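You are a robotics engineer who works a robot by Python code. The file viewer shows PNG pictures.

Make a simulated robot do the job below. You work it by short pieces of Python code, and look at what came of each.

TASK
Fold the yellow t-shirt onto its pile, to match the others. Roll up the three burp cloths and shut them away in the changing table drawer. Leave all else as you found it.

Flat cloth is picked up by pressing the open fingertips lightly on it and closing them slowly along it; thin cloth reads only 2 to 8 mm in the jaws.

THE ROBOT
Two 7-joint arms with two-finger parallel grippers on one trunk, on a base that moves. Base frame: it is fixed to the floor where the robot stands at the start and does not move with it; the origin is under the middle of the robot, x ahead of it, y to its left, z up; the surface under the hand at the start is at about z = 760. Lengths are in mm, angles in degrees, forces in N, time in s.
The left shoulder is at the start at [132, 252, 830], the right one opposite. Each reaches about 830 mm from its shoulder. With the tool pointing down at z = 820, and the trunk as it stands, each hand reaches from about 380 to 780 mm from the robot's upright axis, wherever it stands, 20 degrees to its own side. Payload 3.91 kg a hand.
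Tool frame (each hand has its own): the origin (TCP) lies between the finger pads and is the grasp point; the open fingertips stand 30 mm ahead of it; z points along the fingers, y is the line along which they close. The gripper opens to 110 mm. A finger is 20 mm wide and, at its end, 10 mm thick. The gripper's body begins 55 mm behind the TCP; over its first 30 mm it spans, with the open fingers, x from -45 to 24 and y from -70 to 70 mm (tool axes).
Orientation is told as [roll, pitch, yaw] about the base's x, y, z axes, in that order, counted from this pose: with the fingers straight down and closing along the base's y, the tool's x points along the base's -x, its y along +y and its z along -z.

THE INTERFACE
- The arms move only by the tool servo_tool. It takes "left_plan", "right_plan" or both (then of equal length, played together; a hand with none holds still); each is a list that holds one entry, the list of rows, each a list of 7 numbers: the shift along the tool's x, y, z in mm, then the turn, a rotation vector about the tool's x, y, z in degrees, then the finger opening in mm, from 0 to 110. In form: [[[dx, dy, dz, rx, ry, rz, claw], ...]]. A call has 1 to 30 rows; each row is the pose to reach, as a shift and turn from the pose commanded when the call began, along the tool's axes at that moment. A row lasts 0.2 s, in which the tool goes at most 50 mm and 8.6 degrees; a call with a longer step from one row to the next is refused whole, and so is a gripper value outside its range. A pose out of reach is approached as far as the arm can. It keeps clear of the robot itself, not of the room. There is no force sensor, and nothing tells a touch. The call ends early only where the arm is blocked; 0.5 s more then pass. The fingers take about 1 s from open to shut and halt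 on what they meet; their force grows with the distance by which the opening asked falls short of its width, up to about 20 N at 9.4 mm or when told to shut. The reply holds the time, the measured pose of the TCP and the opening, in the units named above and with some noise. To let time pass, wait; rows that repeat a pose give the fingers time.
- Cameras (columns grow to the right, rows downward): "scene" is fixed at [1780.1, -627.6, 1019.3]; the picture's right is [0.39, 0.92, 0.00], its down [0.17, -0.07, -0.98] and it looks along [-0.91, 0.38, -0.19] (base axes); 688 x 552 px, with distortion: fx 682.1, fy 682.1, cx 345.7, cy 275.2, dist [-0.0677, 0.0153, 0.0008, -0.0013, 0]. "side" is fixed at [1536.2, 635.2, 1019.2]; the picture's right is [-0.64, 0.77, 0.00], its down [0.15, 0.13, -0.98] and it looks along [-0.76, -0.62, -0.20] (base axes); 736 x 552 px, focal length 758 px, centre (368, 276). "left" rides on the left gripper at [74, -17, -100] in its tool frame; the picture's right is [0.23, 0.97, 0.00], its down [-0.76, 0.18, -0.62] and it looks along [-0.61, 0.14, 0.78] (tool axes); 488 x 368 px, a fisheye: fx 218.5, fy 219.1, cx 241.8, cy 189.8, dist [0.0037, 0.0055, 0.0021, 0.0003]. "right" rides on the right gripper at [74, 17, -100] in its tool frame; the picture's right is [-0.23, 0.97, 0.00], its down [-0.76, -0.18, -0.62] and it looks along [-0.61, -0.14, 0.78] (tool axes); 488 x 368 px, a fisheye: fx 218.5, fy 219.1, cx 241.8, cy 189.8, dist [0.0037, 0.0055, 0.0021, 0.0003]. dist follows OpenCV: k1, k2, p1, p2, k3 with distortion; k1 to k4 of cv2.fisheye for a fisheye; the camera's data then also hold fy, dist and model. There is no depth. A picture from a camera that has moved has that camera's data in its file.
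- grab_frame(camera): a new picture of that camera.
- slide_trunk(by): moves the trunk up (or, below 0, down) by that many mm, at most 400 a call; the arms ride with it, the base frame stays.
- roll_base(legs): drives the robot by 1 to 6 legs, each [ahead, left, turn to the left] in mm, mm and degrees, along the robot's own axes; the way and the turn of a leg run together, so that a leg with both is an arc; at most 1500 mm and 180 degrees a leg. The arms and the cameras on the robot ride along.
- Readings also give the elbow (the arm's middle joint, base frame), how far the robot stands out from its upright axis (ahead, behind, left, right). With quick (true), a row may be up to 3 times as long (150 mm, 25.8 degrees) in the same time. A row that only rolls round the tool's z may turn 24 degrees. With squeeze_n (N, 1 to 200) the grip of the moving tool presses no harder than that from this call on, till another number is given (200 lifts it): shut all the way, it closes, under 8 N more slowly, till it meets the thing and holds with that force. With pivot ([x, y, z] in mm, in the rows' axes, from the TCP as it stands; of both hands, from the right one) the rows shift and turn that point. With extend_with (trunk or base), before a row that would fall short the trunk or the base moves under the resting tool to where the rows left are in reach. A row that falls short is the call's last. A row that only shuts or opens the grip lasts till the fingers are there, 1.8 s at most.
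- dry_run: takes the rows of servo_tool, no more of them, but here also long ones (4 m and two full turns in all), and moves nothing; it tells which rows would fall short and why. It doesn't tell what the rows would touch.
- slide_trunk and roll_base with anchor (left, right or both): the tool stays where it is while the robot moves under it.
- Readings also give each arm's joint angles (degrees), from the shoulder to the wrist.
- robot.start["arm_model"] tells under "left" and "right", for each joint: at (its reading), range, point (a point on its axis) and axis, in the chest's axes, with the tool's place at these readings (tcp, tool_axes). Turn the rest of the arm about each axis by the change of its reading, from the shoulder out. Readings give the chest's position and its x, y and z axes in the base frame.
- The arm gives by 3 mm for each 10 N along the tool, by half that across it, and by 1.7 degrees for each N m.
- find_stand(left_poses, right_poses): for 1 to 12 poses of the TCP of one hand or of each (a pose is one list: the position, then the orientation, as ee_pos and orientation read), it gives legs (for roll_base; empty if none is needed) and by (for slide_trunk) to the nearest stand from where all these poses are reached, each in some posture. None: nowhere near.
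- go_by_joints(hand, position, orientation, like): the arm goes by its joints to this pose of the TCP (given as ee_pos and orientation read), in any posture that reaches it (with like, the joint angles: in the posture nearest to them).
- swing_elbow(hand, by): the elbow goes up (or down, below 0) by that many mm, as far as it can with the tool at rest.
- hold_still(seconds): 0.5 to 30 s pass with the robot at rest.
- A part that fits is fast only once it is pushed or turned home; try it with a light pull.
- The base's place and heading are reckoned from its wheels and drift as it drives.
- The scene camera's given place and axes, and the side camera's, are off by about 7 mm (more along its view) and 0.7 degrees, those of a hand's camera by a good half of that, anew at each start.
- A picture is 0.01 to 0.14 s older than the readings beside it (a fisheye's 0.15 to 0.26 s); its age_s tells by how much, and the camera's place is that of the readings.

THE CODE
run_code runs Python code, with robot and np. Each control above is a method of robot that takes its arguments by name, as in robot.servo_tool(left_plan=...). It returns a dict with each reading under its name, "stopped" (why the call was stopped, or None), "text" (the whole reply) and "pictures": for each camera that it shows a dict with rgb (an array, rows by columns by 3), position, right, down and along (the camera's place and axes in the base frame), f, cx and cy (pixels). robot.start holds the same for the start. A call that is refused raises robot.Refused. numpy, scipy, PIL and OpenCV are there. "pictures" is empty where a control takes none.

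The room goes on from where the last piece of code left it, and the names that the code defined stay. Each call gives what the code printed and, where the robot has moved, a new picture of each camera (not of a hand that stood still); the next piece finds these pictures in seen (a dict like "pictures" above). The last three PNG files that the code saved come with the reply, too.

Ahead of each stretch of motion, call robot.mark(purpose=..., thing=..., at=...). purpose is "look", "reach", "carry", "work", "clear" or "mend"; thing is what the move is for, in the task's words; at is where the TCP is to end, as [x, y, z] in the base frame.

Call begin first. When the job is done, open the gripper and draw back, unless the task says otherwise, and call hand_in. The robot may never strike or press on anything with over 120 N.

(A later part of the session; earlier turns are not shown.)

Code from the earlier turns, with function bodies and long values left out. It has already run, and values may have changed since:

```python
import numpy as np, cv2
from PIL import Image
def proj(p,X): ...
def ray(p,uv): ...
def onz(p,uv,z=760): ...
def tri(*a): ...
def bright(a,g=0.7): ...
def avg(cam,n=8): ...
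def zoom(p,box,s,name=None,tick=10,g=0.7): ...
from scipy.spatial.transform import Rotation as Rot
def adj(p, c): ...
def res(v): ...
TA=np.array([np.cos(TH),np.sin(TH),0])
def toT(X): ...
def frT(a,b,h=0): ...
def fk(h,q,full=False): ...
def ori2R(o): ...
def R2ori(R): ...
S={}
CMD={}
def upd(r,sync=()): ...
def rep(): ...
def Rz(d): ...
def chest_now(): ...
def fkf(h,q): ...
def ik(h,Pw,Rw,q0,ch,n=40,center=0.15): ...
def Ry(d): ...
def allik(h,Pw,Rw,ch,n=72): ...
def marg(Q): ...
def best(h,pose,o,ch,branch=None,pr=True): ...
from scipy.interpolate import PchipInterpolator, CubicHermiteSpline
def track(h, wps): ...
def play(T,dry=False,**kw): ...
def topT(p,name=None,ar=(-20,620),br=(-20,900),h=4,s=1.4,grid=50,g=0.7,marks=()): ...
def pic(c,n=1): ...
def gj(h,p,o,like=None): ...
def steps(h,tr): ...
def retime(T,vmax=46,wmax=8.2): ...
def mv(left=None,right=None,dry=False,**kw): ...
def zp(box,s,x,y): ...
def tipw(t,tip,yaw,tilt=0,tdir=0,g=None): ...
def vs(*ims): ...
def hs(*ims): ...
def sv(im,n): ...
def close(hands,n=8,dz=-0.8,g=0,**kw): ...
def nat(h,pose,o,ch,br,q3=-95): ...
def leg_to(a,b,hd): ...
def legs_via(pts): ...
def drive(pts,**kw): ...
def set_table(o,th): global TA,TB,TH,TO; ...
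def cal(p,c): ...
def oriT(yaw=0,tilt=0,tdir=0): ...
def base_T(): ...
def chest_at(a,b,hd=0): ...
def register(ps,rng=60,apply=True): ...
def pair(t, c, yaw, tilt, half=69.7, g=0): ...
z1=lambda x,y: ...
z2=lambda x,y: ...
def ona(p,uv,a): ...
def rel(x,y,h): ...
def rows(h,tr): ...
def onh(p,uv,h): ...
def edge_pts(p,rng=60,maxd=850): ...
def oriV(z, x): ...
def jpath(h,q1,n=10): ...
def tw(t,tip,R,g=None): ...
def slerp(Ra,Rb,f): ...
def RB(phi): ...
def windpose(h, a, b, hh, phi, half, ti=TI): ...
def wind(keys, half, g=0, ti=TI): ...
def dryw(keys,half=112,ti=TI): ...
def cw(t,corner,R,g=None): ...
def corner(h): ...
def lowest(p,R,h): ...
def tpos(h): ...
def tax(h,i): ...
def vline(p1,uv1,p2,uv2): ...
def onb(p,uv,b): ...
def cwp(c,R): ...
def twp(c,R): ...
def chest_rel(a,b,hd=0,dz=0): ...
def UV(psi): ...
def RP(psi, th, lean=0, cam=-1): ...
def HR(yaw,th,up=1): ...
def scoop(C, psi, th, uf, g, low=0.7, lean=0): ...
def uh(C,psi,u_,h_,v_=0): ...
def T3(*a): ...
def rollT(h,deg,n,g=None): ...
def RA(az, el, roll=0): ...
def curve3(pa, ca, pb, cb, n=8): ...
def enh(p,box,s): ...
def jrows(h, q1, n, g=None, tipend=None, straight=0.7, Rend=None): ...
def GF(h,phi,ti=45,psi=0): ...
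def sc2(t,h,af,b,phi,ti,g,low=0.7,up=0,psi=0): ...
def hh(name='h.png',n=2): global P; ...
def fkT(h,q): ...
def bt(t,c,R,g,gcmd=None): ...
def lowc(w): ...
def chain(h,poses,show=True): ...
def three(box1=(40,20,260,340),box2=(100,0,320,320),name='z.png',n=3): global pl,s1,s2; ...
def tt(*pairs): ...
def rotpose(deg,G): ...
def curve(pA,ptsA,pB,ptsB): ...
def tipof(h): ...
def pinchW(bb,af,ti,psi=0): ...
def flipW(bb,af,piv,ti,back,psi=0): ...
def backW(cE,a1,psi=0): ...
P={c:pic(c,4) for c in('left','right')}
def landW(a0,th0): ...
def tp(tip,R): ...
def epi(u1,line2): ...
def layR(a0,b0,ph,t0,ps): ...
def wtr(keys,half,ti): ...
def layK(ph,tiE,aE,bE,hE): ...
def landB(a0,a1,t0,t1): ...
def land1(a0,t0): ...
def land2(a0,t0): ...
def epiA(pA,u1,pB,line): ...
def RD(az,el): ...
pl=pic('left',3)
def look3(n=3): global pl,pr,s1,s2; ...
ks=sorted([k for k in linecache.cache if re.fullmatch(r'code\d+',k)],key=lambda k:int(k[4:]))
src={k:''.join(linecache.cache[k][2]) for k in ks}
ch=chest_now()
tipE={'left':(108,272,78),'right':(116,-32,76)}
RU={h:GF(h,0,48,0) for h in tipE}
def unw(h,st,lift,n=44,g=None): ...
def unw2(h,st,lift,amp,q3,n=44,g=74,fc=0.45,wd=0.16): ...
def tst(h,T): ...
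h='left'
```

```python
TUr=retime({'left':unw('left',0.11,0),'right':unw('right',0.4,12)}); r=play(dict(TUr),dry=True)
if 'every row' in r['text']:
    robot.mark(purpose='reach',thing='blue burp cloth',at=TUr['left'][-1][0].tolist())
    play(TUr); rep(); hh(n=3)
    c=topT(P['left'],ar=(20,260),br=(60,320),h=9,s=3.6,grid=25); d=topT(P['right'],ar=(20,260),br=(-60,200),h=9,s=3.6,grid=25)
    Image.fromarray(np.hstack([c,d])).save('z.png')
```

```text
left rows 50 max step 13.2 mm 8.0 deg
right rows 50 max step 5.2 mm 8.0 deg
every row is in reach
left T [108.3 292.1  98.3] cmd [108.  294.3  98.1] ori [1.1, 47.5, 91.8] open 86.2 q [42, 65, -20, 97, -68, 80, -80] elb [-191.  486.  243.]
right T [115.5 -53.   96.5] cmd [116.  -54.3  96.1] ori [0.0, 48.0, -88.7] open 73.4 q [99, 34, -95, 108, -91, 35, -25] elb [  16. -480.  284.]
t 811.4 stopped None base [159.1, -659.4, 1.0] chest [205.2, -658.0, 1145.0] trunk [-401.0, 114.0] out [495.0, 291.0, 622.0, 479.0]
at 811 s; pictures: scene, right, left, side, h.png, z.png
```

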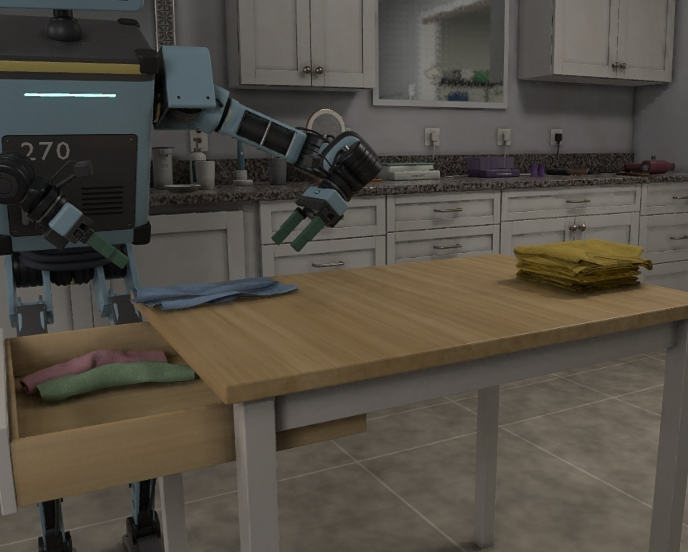

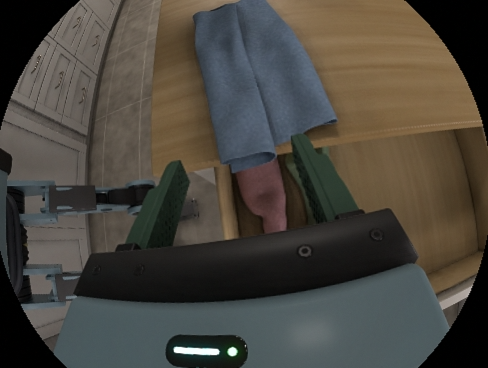

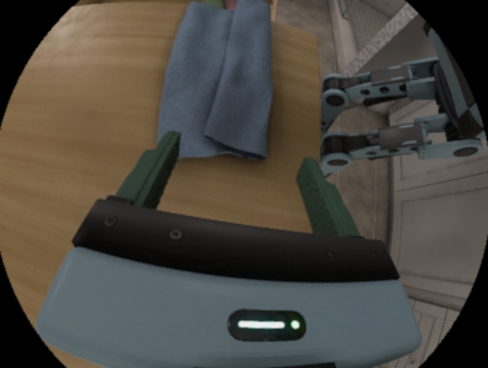

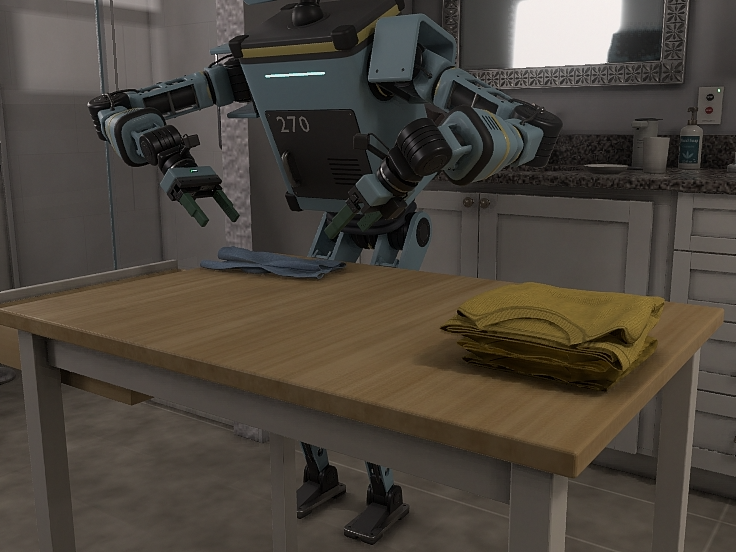

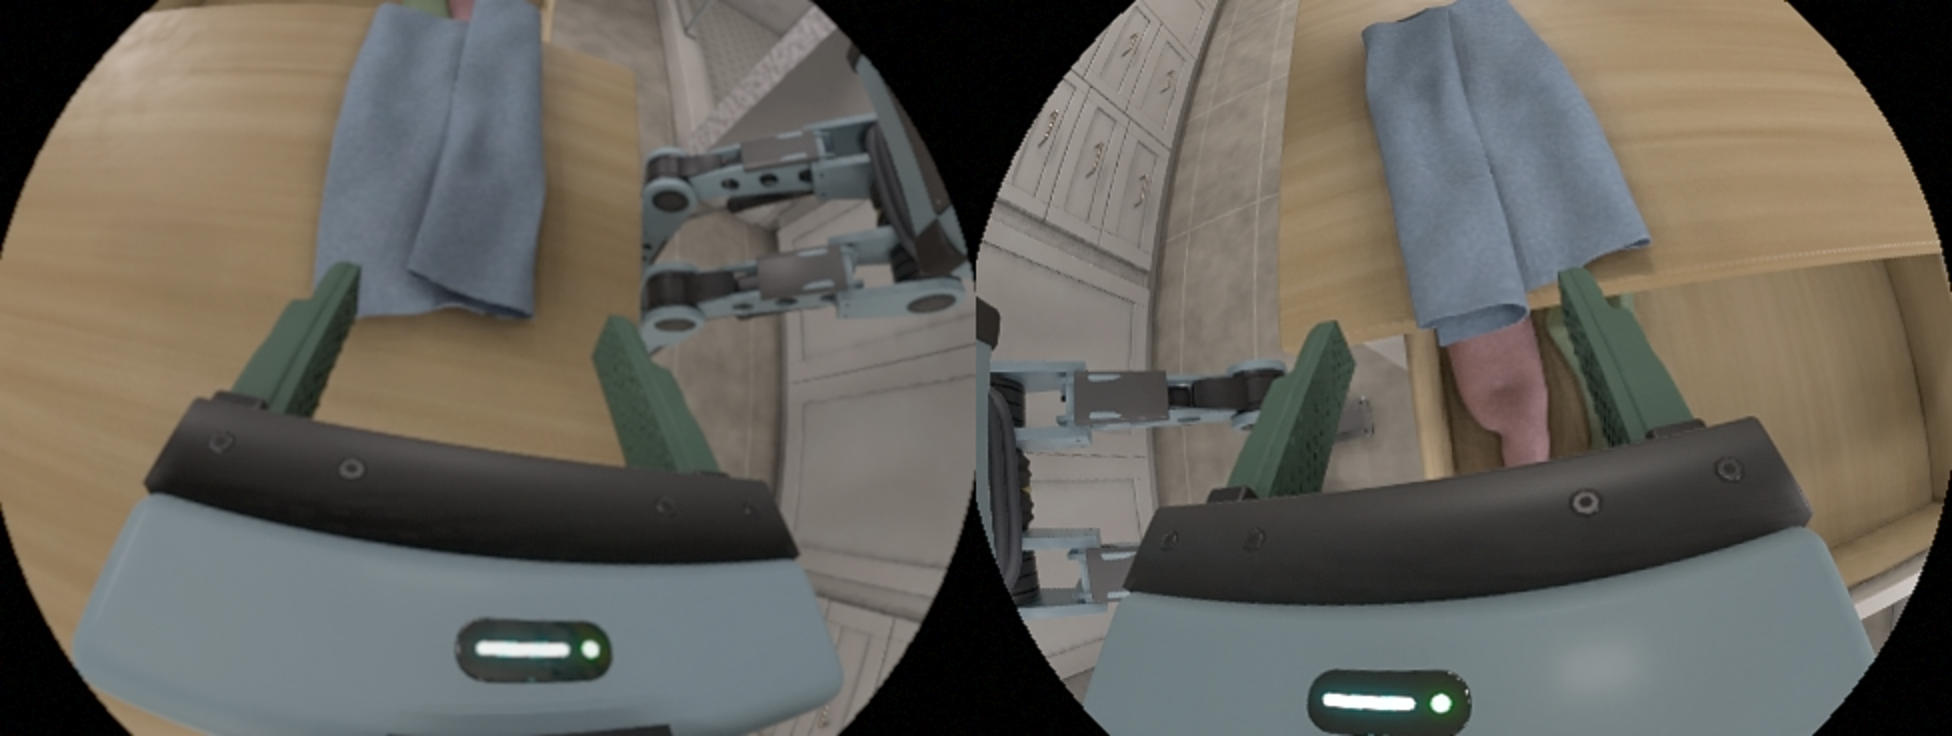

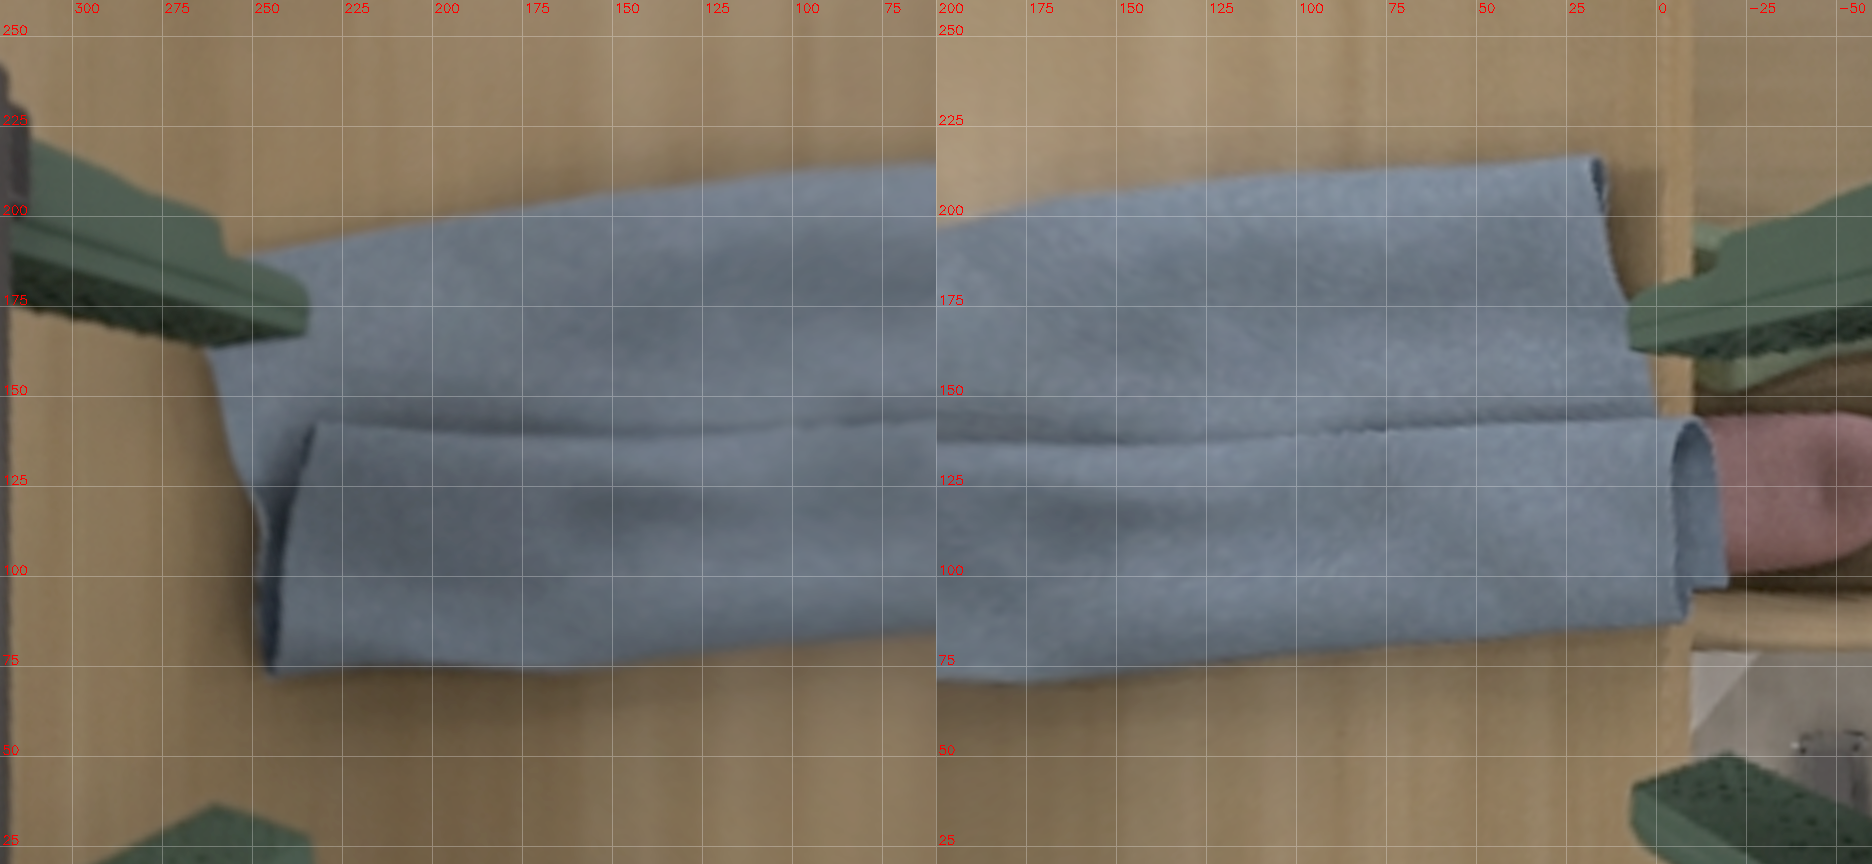

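```python
s1=pic('scene',8); pr=pic('right',8)
Image.fromarray(np.hstack([topT(pr,ar=(60,280),br=(-230,80),s=3,h=-102,grid=25),topT(s1,ar=(60,280),br=(-230,80),s=3,h=-104,grid=25)])).save('t.png')
zoom(s1,(0,320,220,420),8,'z.png')
for k in ks[:303]:
    s=src[k]
    if 60<int(k[4:])<200 and ('windpose' in s or 'wind(' in s): print(k,len(s),s[:300].replace('\n',' | '))
```

```text
code72 1608  | def RB(phi): return Rot.from_rotvec(TB*np.radians(phi)).as_matrix() | def windpose(h,a,b,hh,phi,half,ti=TI): |     # a,b,hh: middle of the winding axis; the fingertips' lower corners sit 'half' to each side, 10 mm under the axis |     G=oriT(90,ti,-90) if h=='left' else oriT(-90,ti,90); sg=1 if h=='left'
code73 855  | def dryw(keys,half=112,ti=TI): |     T=wind(keys,half,0,ti); n=len(T['left']); idx=np.unique(np.linspace(0,n-1,30).round().astype(int)) |     r=robot.dry_run(**{h+'_plan':[rows(h,[T[h][i] for i in idx])] for h in T}); print(r['text'][:600]); return T | for name,keys,ti in [ |  ('A',[(0,268,390,10,0),(10,23
code77 222  | HF=109.5 | T=wind([(0,268,388,11,0),(3,262,388,45,8),(10,228,378,175,58),(20,175,348,250,136),(28,140,330,252,198)],HF) | robot.mark(purpose='work',thing='pink burp cloth',at=T['left'][-1][0].tolist()) | play(retime(T)); rep() | 
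code79 963  | def lowest(p,R,h): |     sy=-1 if h=='left' else 1 |     pts=[(x,y,z) for x in(-24,24) for y in(-64,64) for z in(-55,-100)]+[(-45,y,z) for y in(-16,16) for z in(-55,-88)]+[(x,y,30) for x in(-10,10) for y in(-12,12)]+[(74+dx,17*sy+dy,-100+dz) for dx in(-16,16) for dy in(-16,16) for dz in(-16,16)] |     X=
code80 413  | T=wind([(0,225,440,170,388),(4,232,442,128,388),(9,180,445,84,388),(16,112,448,27,386)],113.5) | T=retime(T); r=play(dict(T),dry=True) | if 'every row' in r['text']: |     robot.mark(purpose='work',thing='pink burp cloth',at=T['left'][-1][0].tolist()) |     play(T); rep() |     C={c:pic(c,2) for c in('scene'
code88 645 import inspect | for n in ['proj','ray','onh','tri','toT','frT','set_table','register','pic','zoom','topT','zp','hs','vs','sv','upd','rep','oriT','oriV','mv','play','retime','track','rows','close','tw','cw','tipw','corner','tpos','tax','gj','jpath','nat','best','allik','chest_now','chest_at','drive','
code89 347 for n in ['oriT','oriV','track','rows','retime','play','close','tw','cw','tipw','corner','tpos','tax','gj','jpath','nat','best','allik','ik','chain','marg','chest_now','chest_at','drive','legs_via','base_T','rel','windpose','wind','dryw','lowest','upd','rep']: |     try: print(inspect.getsource(global
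code153 659 pl,Rl=windpose('left',205,10,325,0,106); pr,Rr_=windpose('right',205,10,325,0,106) | RL0=CMD['left'][1]; RR0=CMD['right'][1] | Wl=[tw(7,(218,62,280),RA(-62,8),0),(15,pl,Rl,0)] | Wr=[tw(7,(208,-78,405),slerp(RR0,Rr_,0.5),0),(15,pr,Rr_,0)] | T=retime({'left':track('left',Wl),'right':track('right',Wr)}) | print(
code154 373 K1=[(0,205,10,325,0),(3,202,7,321,14),(9,190,-8,305,60),(19,164,-30,272,138),(27,130,-48,255,200)] | K2=[(27,130,-48,255,200),(30,119,-51,252,218),(37,114,-50,246,270),(46,164,10,218,340),(53,200,75,180,388)] | K3=[(53,200,75,180,388),(57,205,105,135,388),(62,150,122,85,388),(69,72,128,27,386)] | T=dryw(K
code156 466 K2=[(0,130,-48,255,200),(3,121,-51,252,215),(10,114,-50,246,268),(19,164,10,222,338),(26,195,80,200,388)] | T=wind(K2,[111,113,113.5,113.5,113.5]); r=play(T,dry=True) | if 'every row' in r['text']: |     robot.mark(purpose='work',thing='green burp cloth',at=T['right'][-1][0].tolist()) |     play(T); rep() |  
code157 442 K3=[(0,195,80,200,388),(4,201,122,160,388),(8,160,131,104,388),(12,105,131,58,387),(16,60,131,24,386)] | T=wind(K3,113.5); r=play(T,dry=True) | if 'every row' in r['text']: |     robot.mark(purpose='work',thing='green burp cloth',at=T['right'][-1][0].tolist()) |     play(T); rep() |     A={c:pic(c,3) for c in
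code158 484 T=wind([(0,60,131,24,386),(1,60,131,24,386),(3,60,131,24,386),(6,60,131,34,378),(8,60,131,48,366)],[113.5,113,126,150,160],9) | robot.mark(purpose='clear',thing='green burp cloth',at=T['right'][-1][0].tolist()) | play(T); rep() | A={c:pic(c,4) for c in ['scene','right','side','left']} | sv(hs(zoom(A['right'
code162 230  | import inspect | for f in [GF,cw,tw,scoop,uh,mv,corner,topT,zoom,pic,RP,HR,RA,windpose,wind]: |     try: |         print(inspect.getsource(f)) |     except Exception as e: |         print(f.__name__, inspect.signature(f), f.__doc__) | rep() | 
code181 728  | ch=chest_now() | for nm,h,p,R in(('Lwait','left',(190,240,230),RA(-70,20)),('Lwait2','left',(170,260,220),RA(-55,20)),('Lbite','left',(200,40,215),RA(-75,28)),('Lbite2','left',(190,40,215),RA(-50,28)),('Lbite3','left',(170,20,215),RA(-25,28)), |                  ('Lw0','left',)+windpose('left',205,10,3
code182 1099  | def bt(t,c,R,g,gcmd=None): |     yu=R[:,1]*np.sign(R[2,1]); return (t,tuple(toT(frT(*c)+10*R[:,0]-30*R[:,2]-g/2*yu)),R,g if gcmd is None else gcmd) | def lowc(w): |     p=frT(*w[1]); R=w[2]; yu=R[:,1]*np.sign(R[2,1]); g=w[3] |     return toT(p+30*R[:,2]-10*R[:,0]-g/2*yu).round(1),toT(p+30*R[:,2]-10*R[:,0]-
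code184 576  | Ls=[TL[i] for i in range(3,36,4)] | for yaw,th in((45,20),(45,28),(45,40),(52,30),(38,30)): |     RB1=HR(yaw,th); w=bt(0,(267,13,0.3),RB1,40); pre=tuple(np.array(w[1])+[-30,-45,42]); Rh=GF('right',-30,30) |     ps=[(pre,RB1),(w[1],RB1),((240,-30,150),slerp(RB1,Rh,0.3)),((215,-50,320),slerp(RB1,Rh,0.7)),(
code187 575  | W=[bt(2,(268.5,0,1.5),RB1,30),bt(4,(269,-1.5,1.5),RB1,16),bt(6,(269,-2,2),RB1,5),bt(7,(269,-2,2.2),RB1,2,0)] | mv(right=W); rep() | p=pic('right',3); s1=pic('scene',3) | Image.fromarray(np.hstack([zoom(p,(170,80,290,200),7),zoom(s1,(110,270,230,390),7)])).save('t.png') | Rh=GF('right',-20,25) | WH=[(5,(254,-
code199 1061  | def tipof(h):  |     p,R,g=CMD[h]; return toT(p+30*R[:,2]) | pL,RLw=windpose('left',205,10,325,0,106); pR,RRw=windpose('right',205,10,325,0,106) | tL1=toT(frT(*pL)+30*RLw[:,2]); tR1=toT(frT(*pR)+30*RRw[:,2]); tL0,tR0=tipof('left'),tipof('right'); print(tL0,tR0,tL1,tR1) | n=26; f=np.arange(1,n+1)/n; f=f-np.
at 811 s; pictures: t.png, z.png
```

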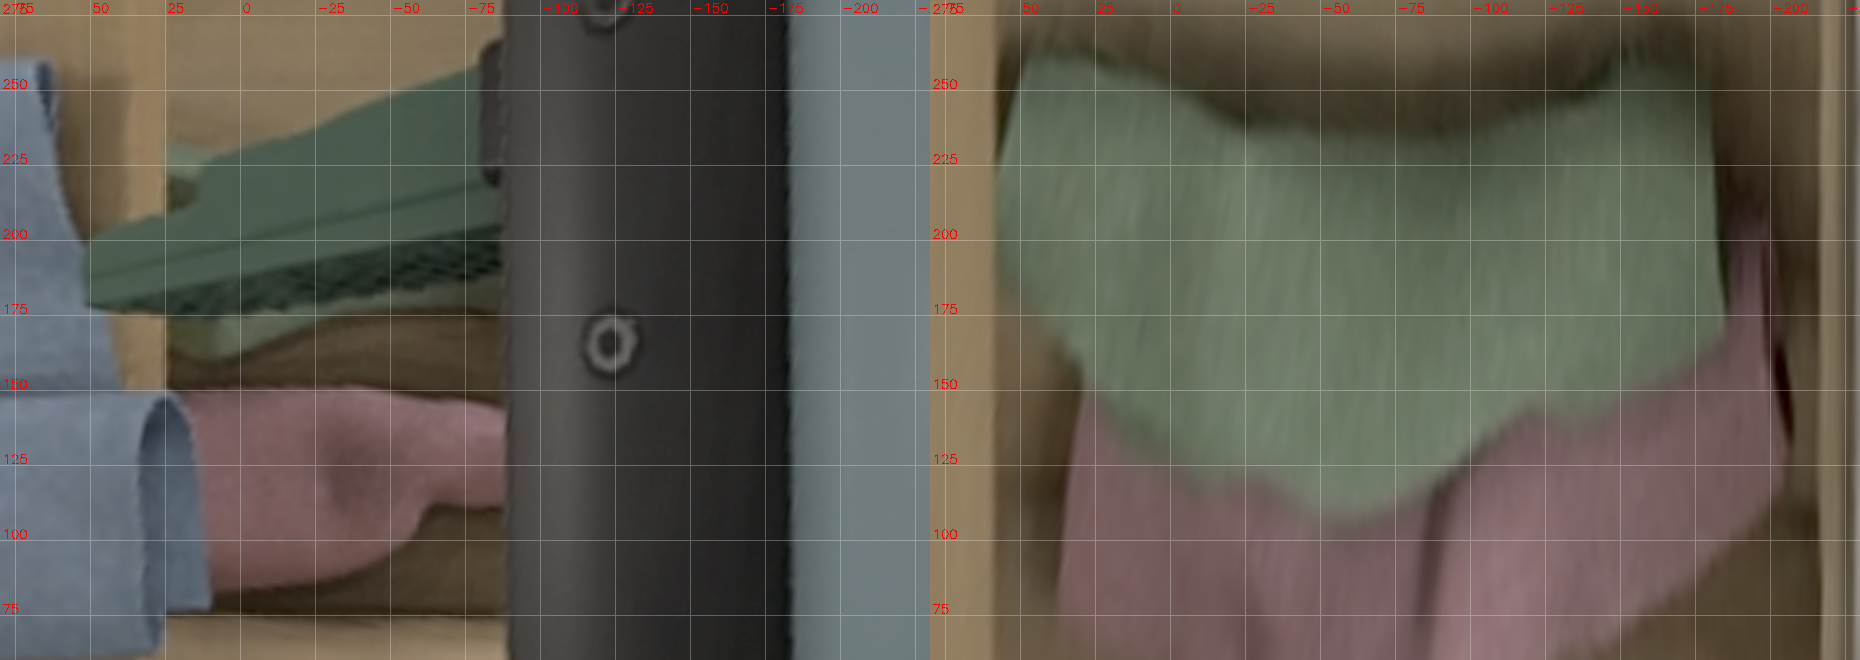

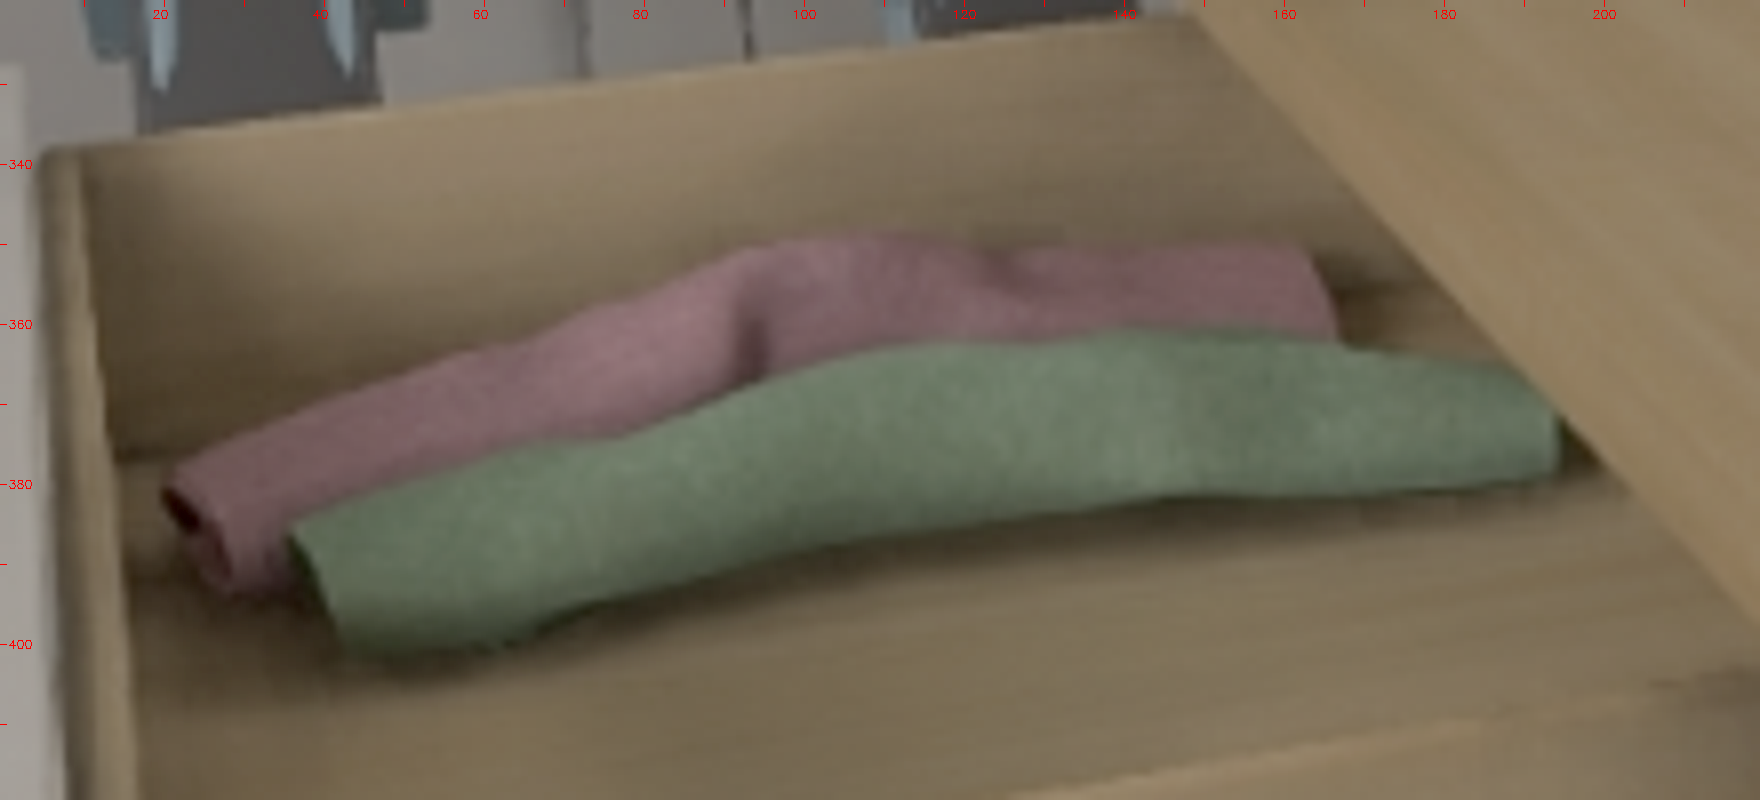

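```python
WL=[cw(4,(108,244,36),RU['left'],86),cw(7,(108,227,11),RU['left'],86),cw(9,(108,223,3.8),RU['left'],85)]
WR=[cw(4,(116,-7,36),RU['right'],74),cw(7,(116,10,11),RU['right'],74),cw(9,(116,14,3.3),RU['right'],73)]
T=retime({'left':track('left',WL),'right':track('right',WR)})
for h in T:
    p,R,g0=T[h][-1]; T[h]=T[h]+[(p,R,g0*(1-(i+1)/9)) for i in range(9)]+[(p,R,0)]
r=play(dict(T),dry=True)
if 'every row' in r['text']:
    robot.mark(purpose='reach',thing='blue burp cloth',at=frT(*WL[-1][1]).tolist())
    play(T,squeeze_n=200); rep(); print(corner('left'),corner('right')); hh()
    s1=pic('scene',3); s2=pic('side',3); a=zoom(s1,(115,220,305,320),5); b=zoom(s2,(180,200,370,300),5); Image.fromarray(np.hstack([a,b])).save('z.png')
```

```text
left rows 19 max step 14.2 mm 0.0 deg
right rows 19 max step 13.2 mm 0.0 deg
every row is in reach
left T [108.7 237.1  32.5] cmd [108.  238.6  31.3] ori [1.4, 47.8, 92.1] open 7.4 q [41, 57, -26, 97, -76, 73, -78] elb [-186.  457.  195.]
right T [115.9   0.   31.6] cmd [116.   -1.6  30.8] ori [-0.1, 48.0, -88.8] open 4.2 q [92, 24, -97, 97, -97, 30, -24] elb [  28. -424.  243.]
t 821.6 stopped None base [159.2, -659.4, 1.0] chest [205.2, -658.0, 1145.0] trunk [-401.0, 114.0] out [495.0, 291.0, 600.0, 425.0]
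[108.2 221.6   4.9] [115.8  15.6   4.1]
at 822 s; pictures: scene, right, left, side, h.png, z.png
```

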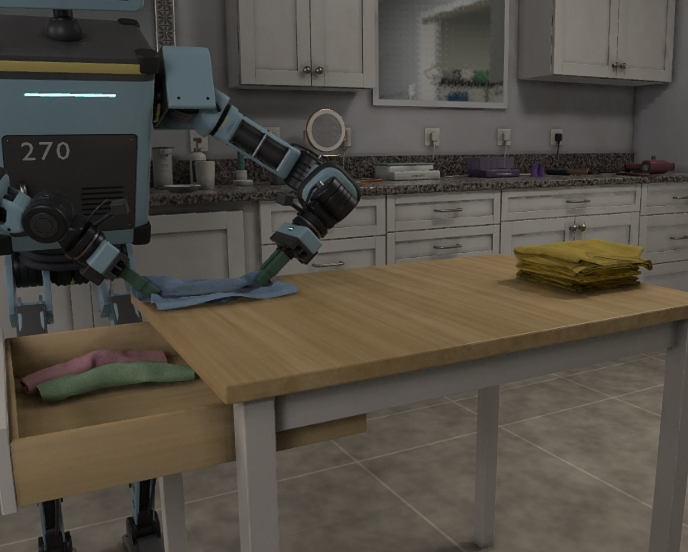

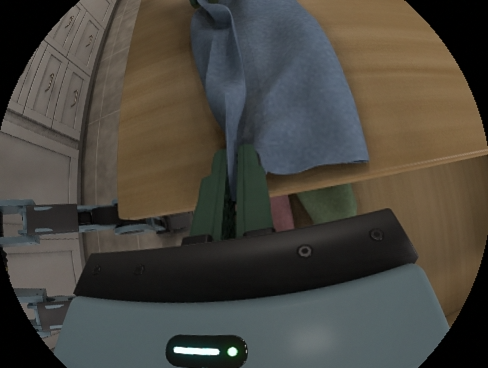

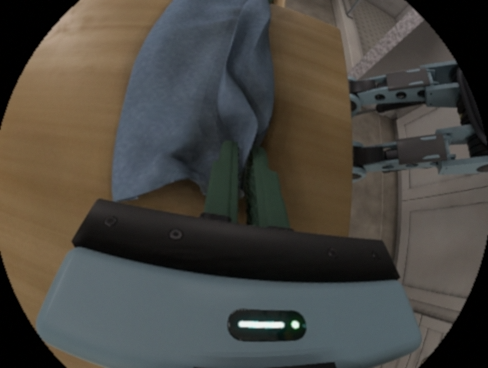

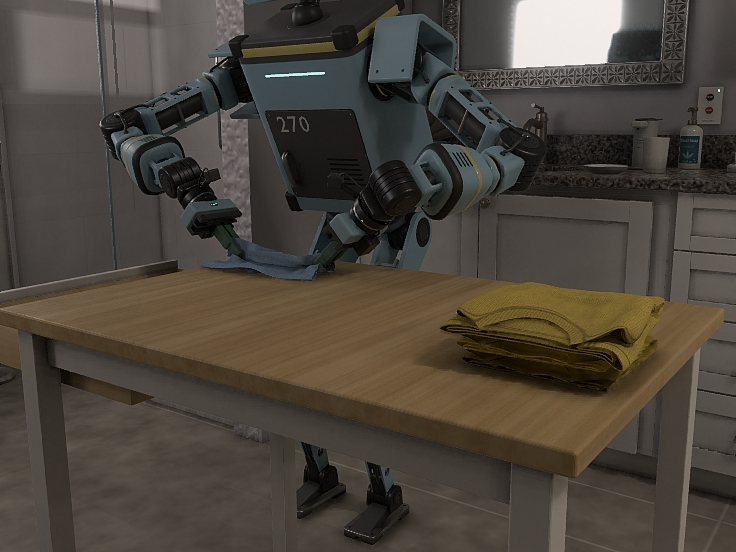

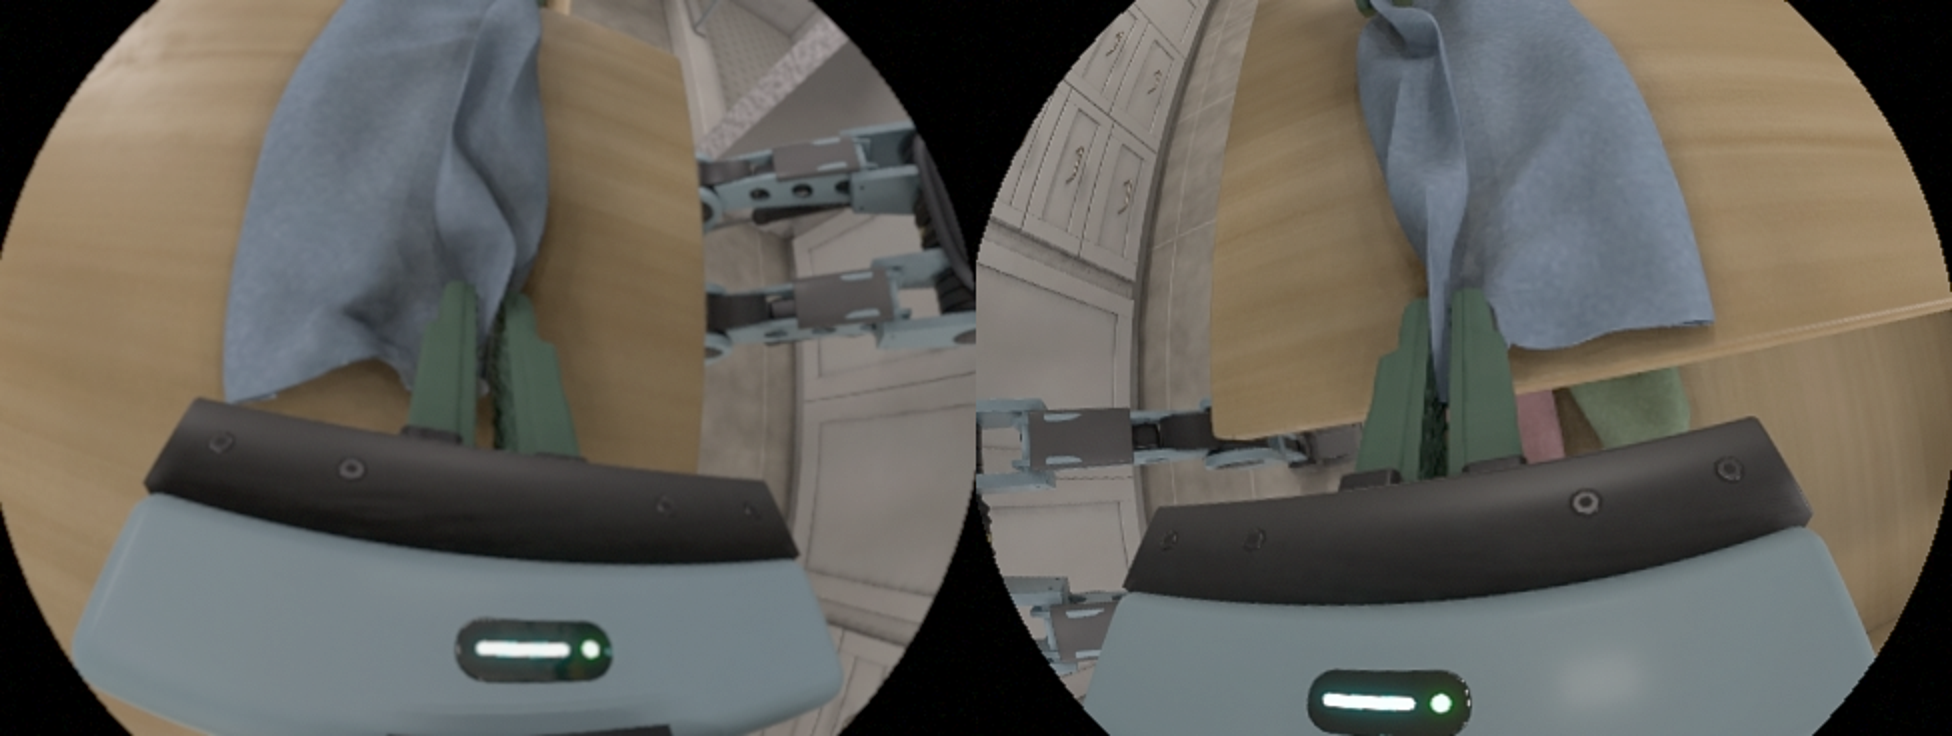

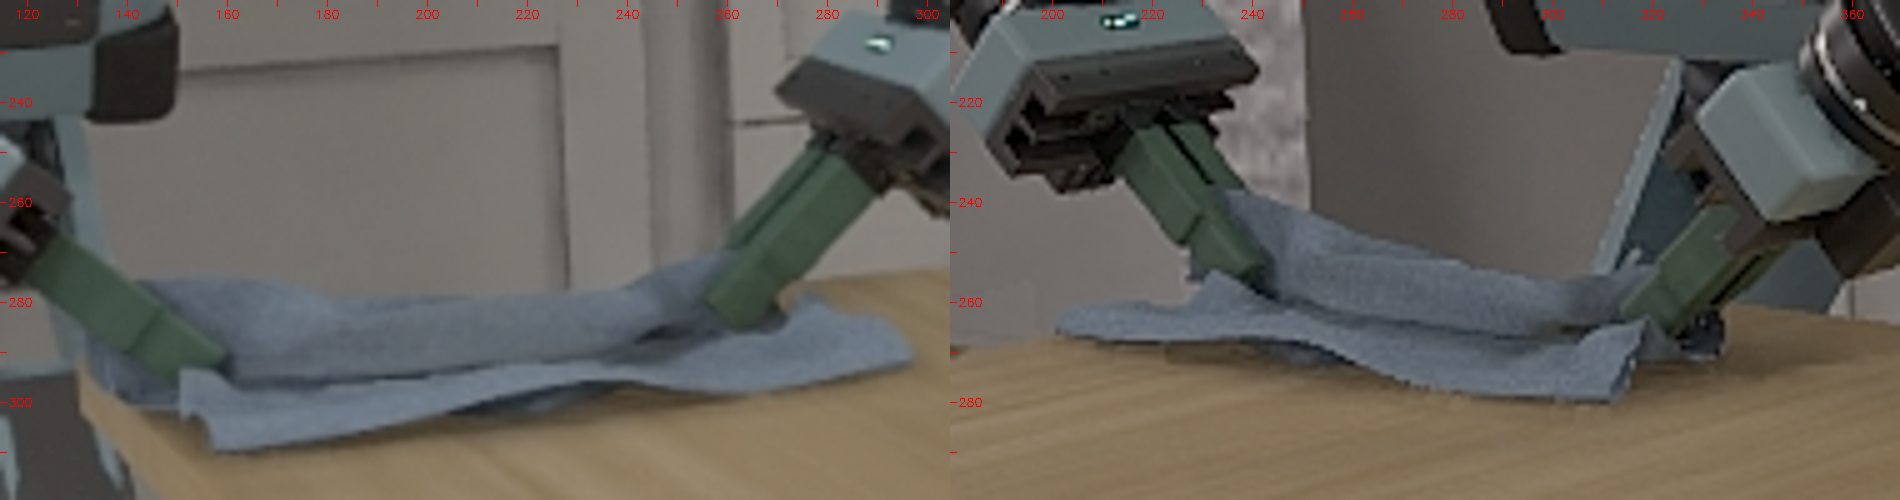

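```python
look3(8)
Image.fromarray(np.hstack([zoom(pl,(160,0,320,230),6,g=0.6)[:1380],zoom(pr,(160,0,320,230),6,g=0.6)[:1380]])).save('z.png')
Image.fromarray(np.vstack([zoom(s1,(120,255,310,320),10,g=0.6),zoom(s2,(180,225,370,290),10,g=0.6)])).save('y.png')
```

```text
at 822 s; pictures: z.png, y.png
```

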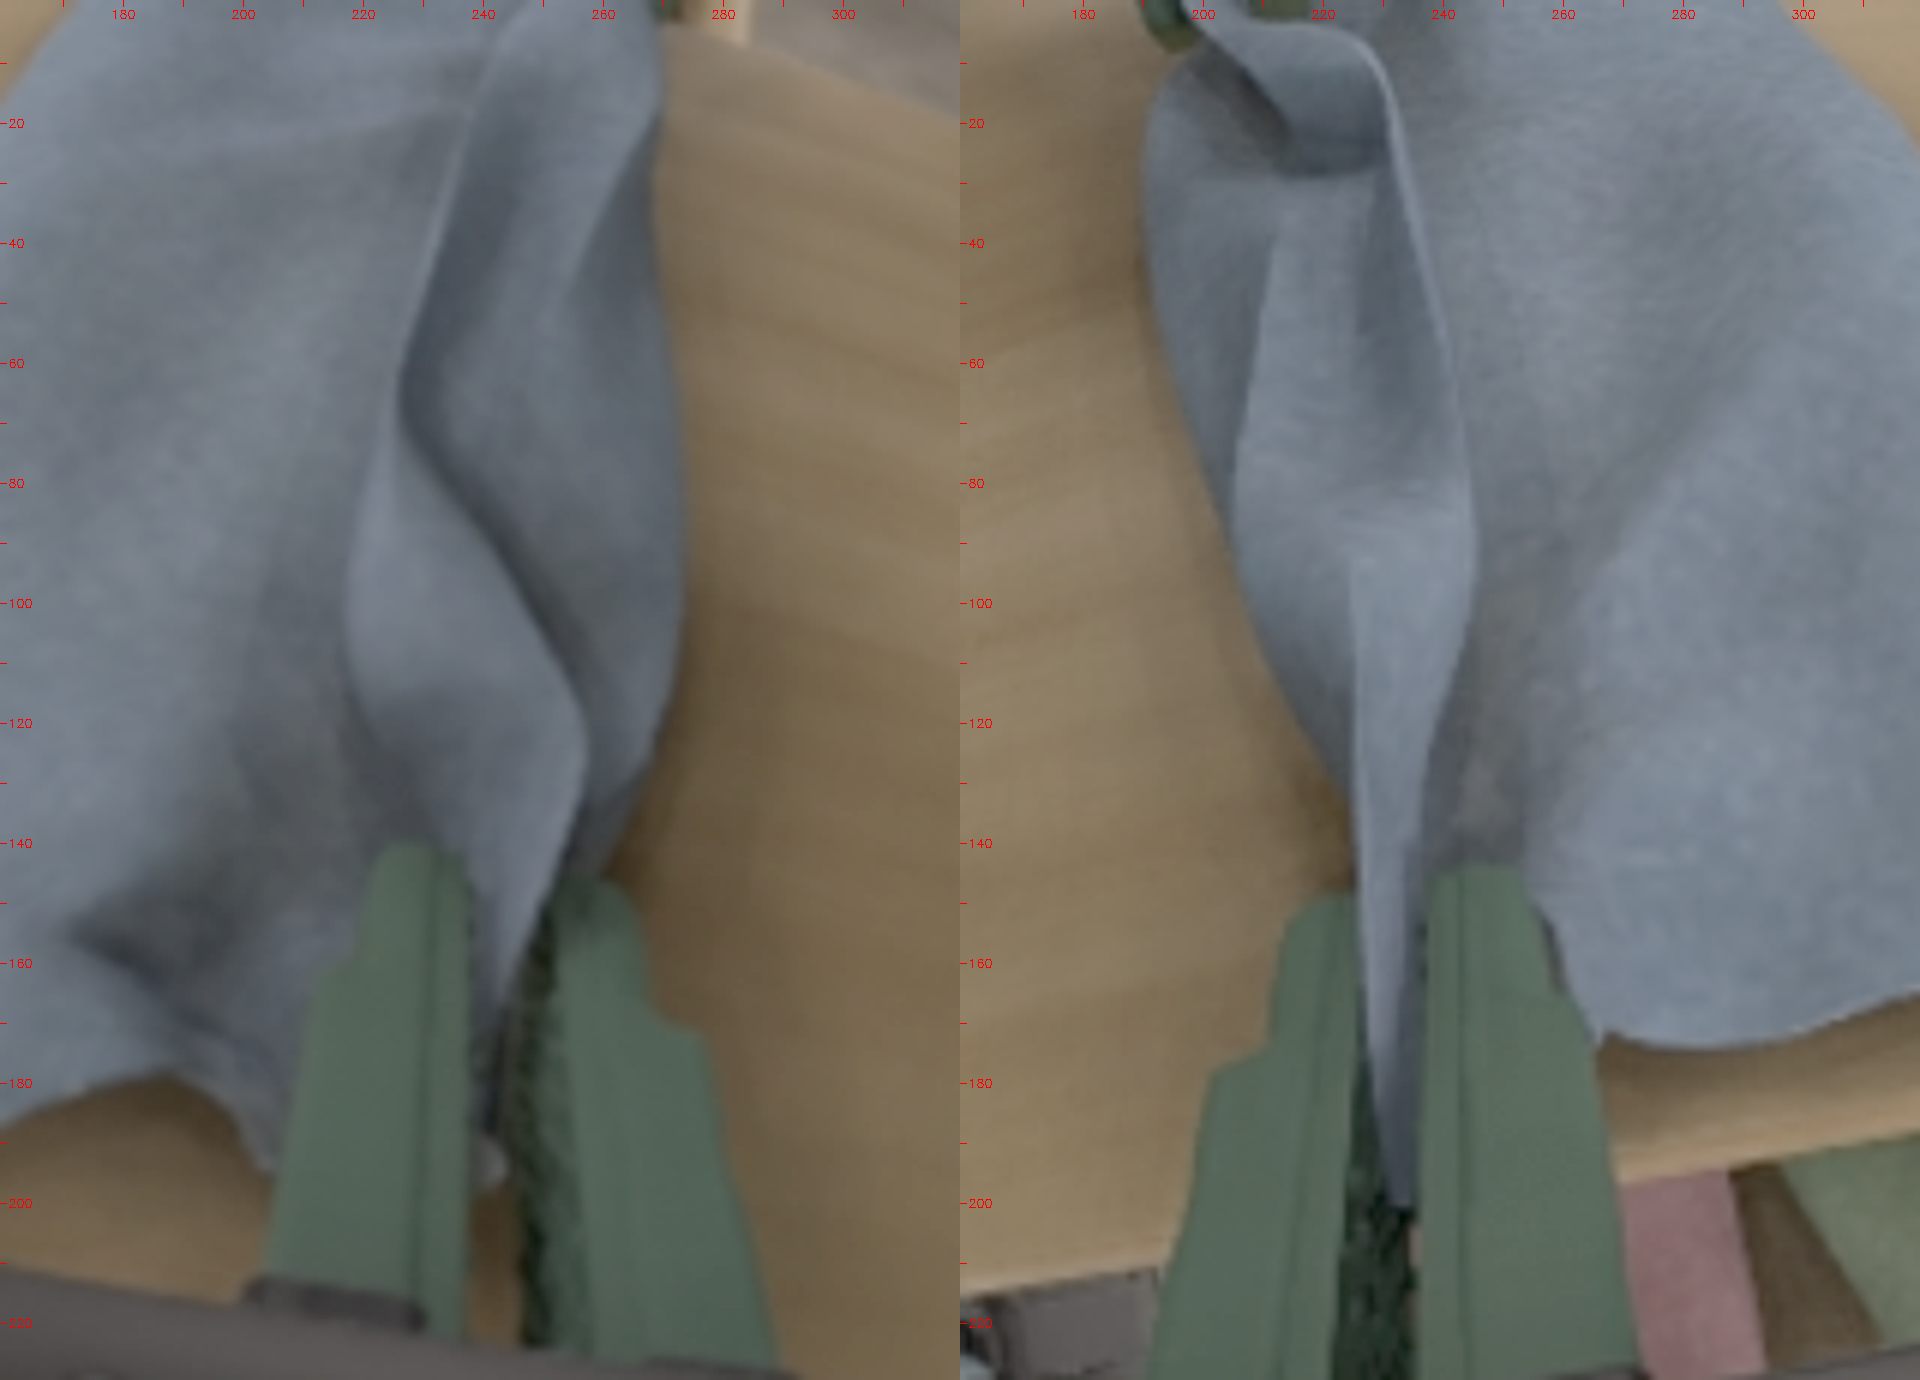

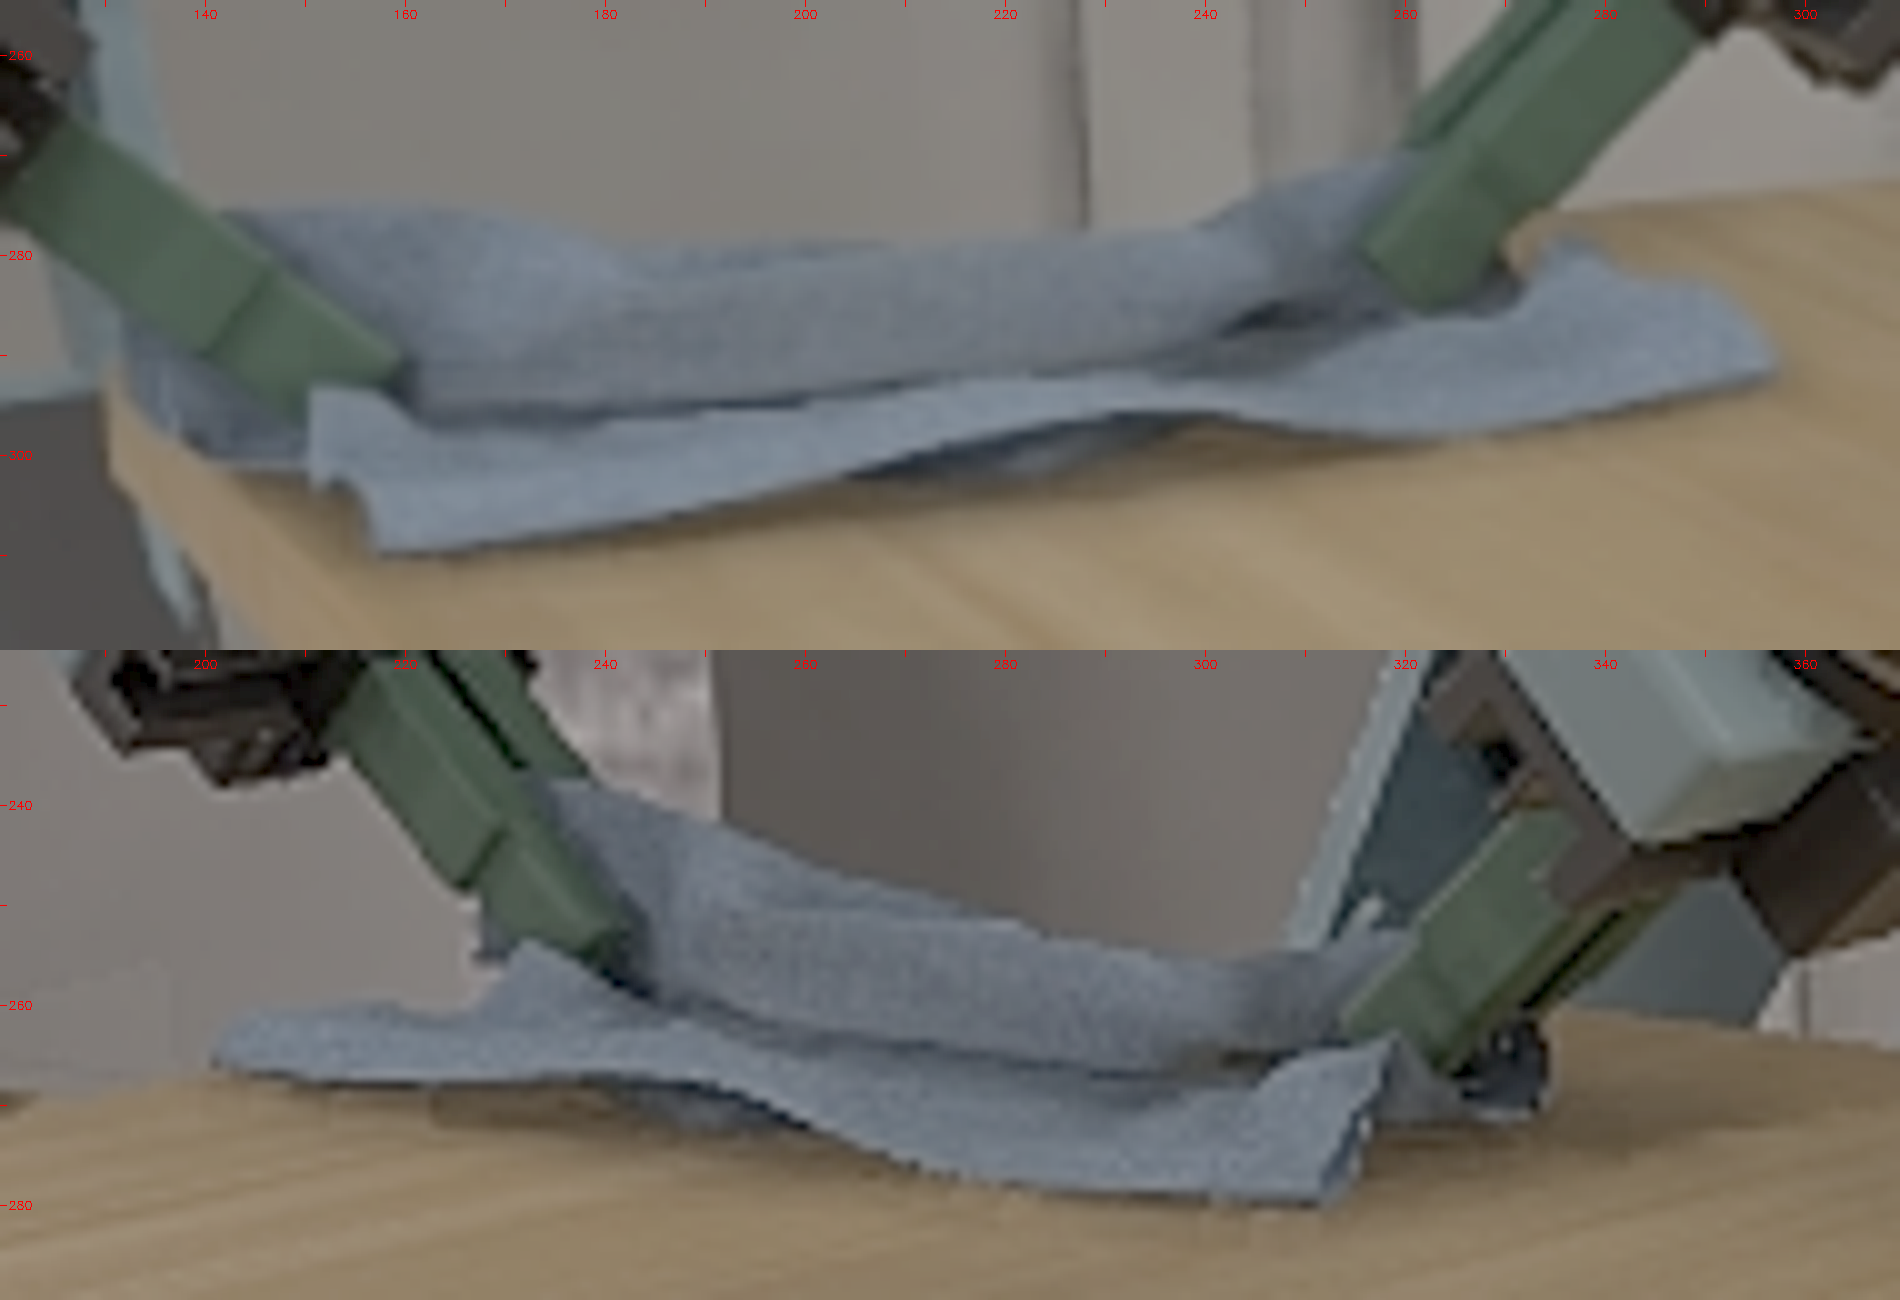

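```python
KL=[(0,112,118.5,13.5,0),(4,120,114,50,0),(10,162,72,170,4),(16,196,14,275,12),(19,200,4,305,20)]
T=wind(KL,[104.5,105,106.5,108.5,109],0,[48,48,52,57,58])
for h,da in(('left',-4),('right',4)):
    n=len(T[h]); T[h]=[(p+TA*da*max(0,1-(i+1)/8),R,g) for i,(p,R,g) in enumerate(T[h])]
r=play(dict(T),dry=True)
if 'every row' in r['text']:
    robot.mark(purpose='work',thing='blue burp cloth',at=T['left'][-1][0].tolist())
    play(retime(T)); rep(); print(corner('left'),corner('right'))
    s1=pic('scene',4); s2=pic('side',4); hh()
    Image.fromarray(np.hstack([zoom(s1,(45,80,235,270),5),zoom(s2,(110,60,300,250),5)])).save('z.png')
```

```text
left rows 19 max step 25.4 mm 3.1 deg
right rows 19 max step 25.4 mm 3.1 deg
every row is in reach
left T [209.1 127.9 317.5] cmd [204.9 133.1 318.5] ori [34.8, 52.4, 119.7] open 7.4 q [87, 38, -33, 84, -63, 96, -33] elb [-12. 382. 264.]
right T [ 202.9 -121.7  320.2] cmd [ 204.9 -125.1  318.5] ori [-33.6, 53.3, -116.9] open 4.2 q [109, 37, -72, 89, -48, 66, -34] elb [  24. -495.  349.]
t 825.9 stopped None base [159.1, -659.4, 1.0] chest [205.2, -658.1, 1144.7] trunk [-401.0, 114.0] out [626.0, 291.0, 523.0, 507.0]
[200.4 107.9 294.5] [ 194.9 -101.5  297.2]
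at 826 s; pictures: scene, right, left, side, h.png, z.png
```

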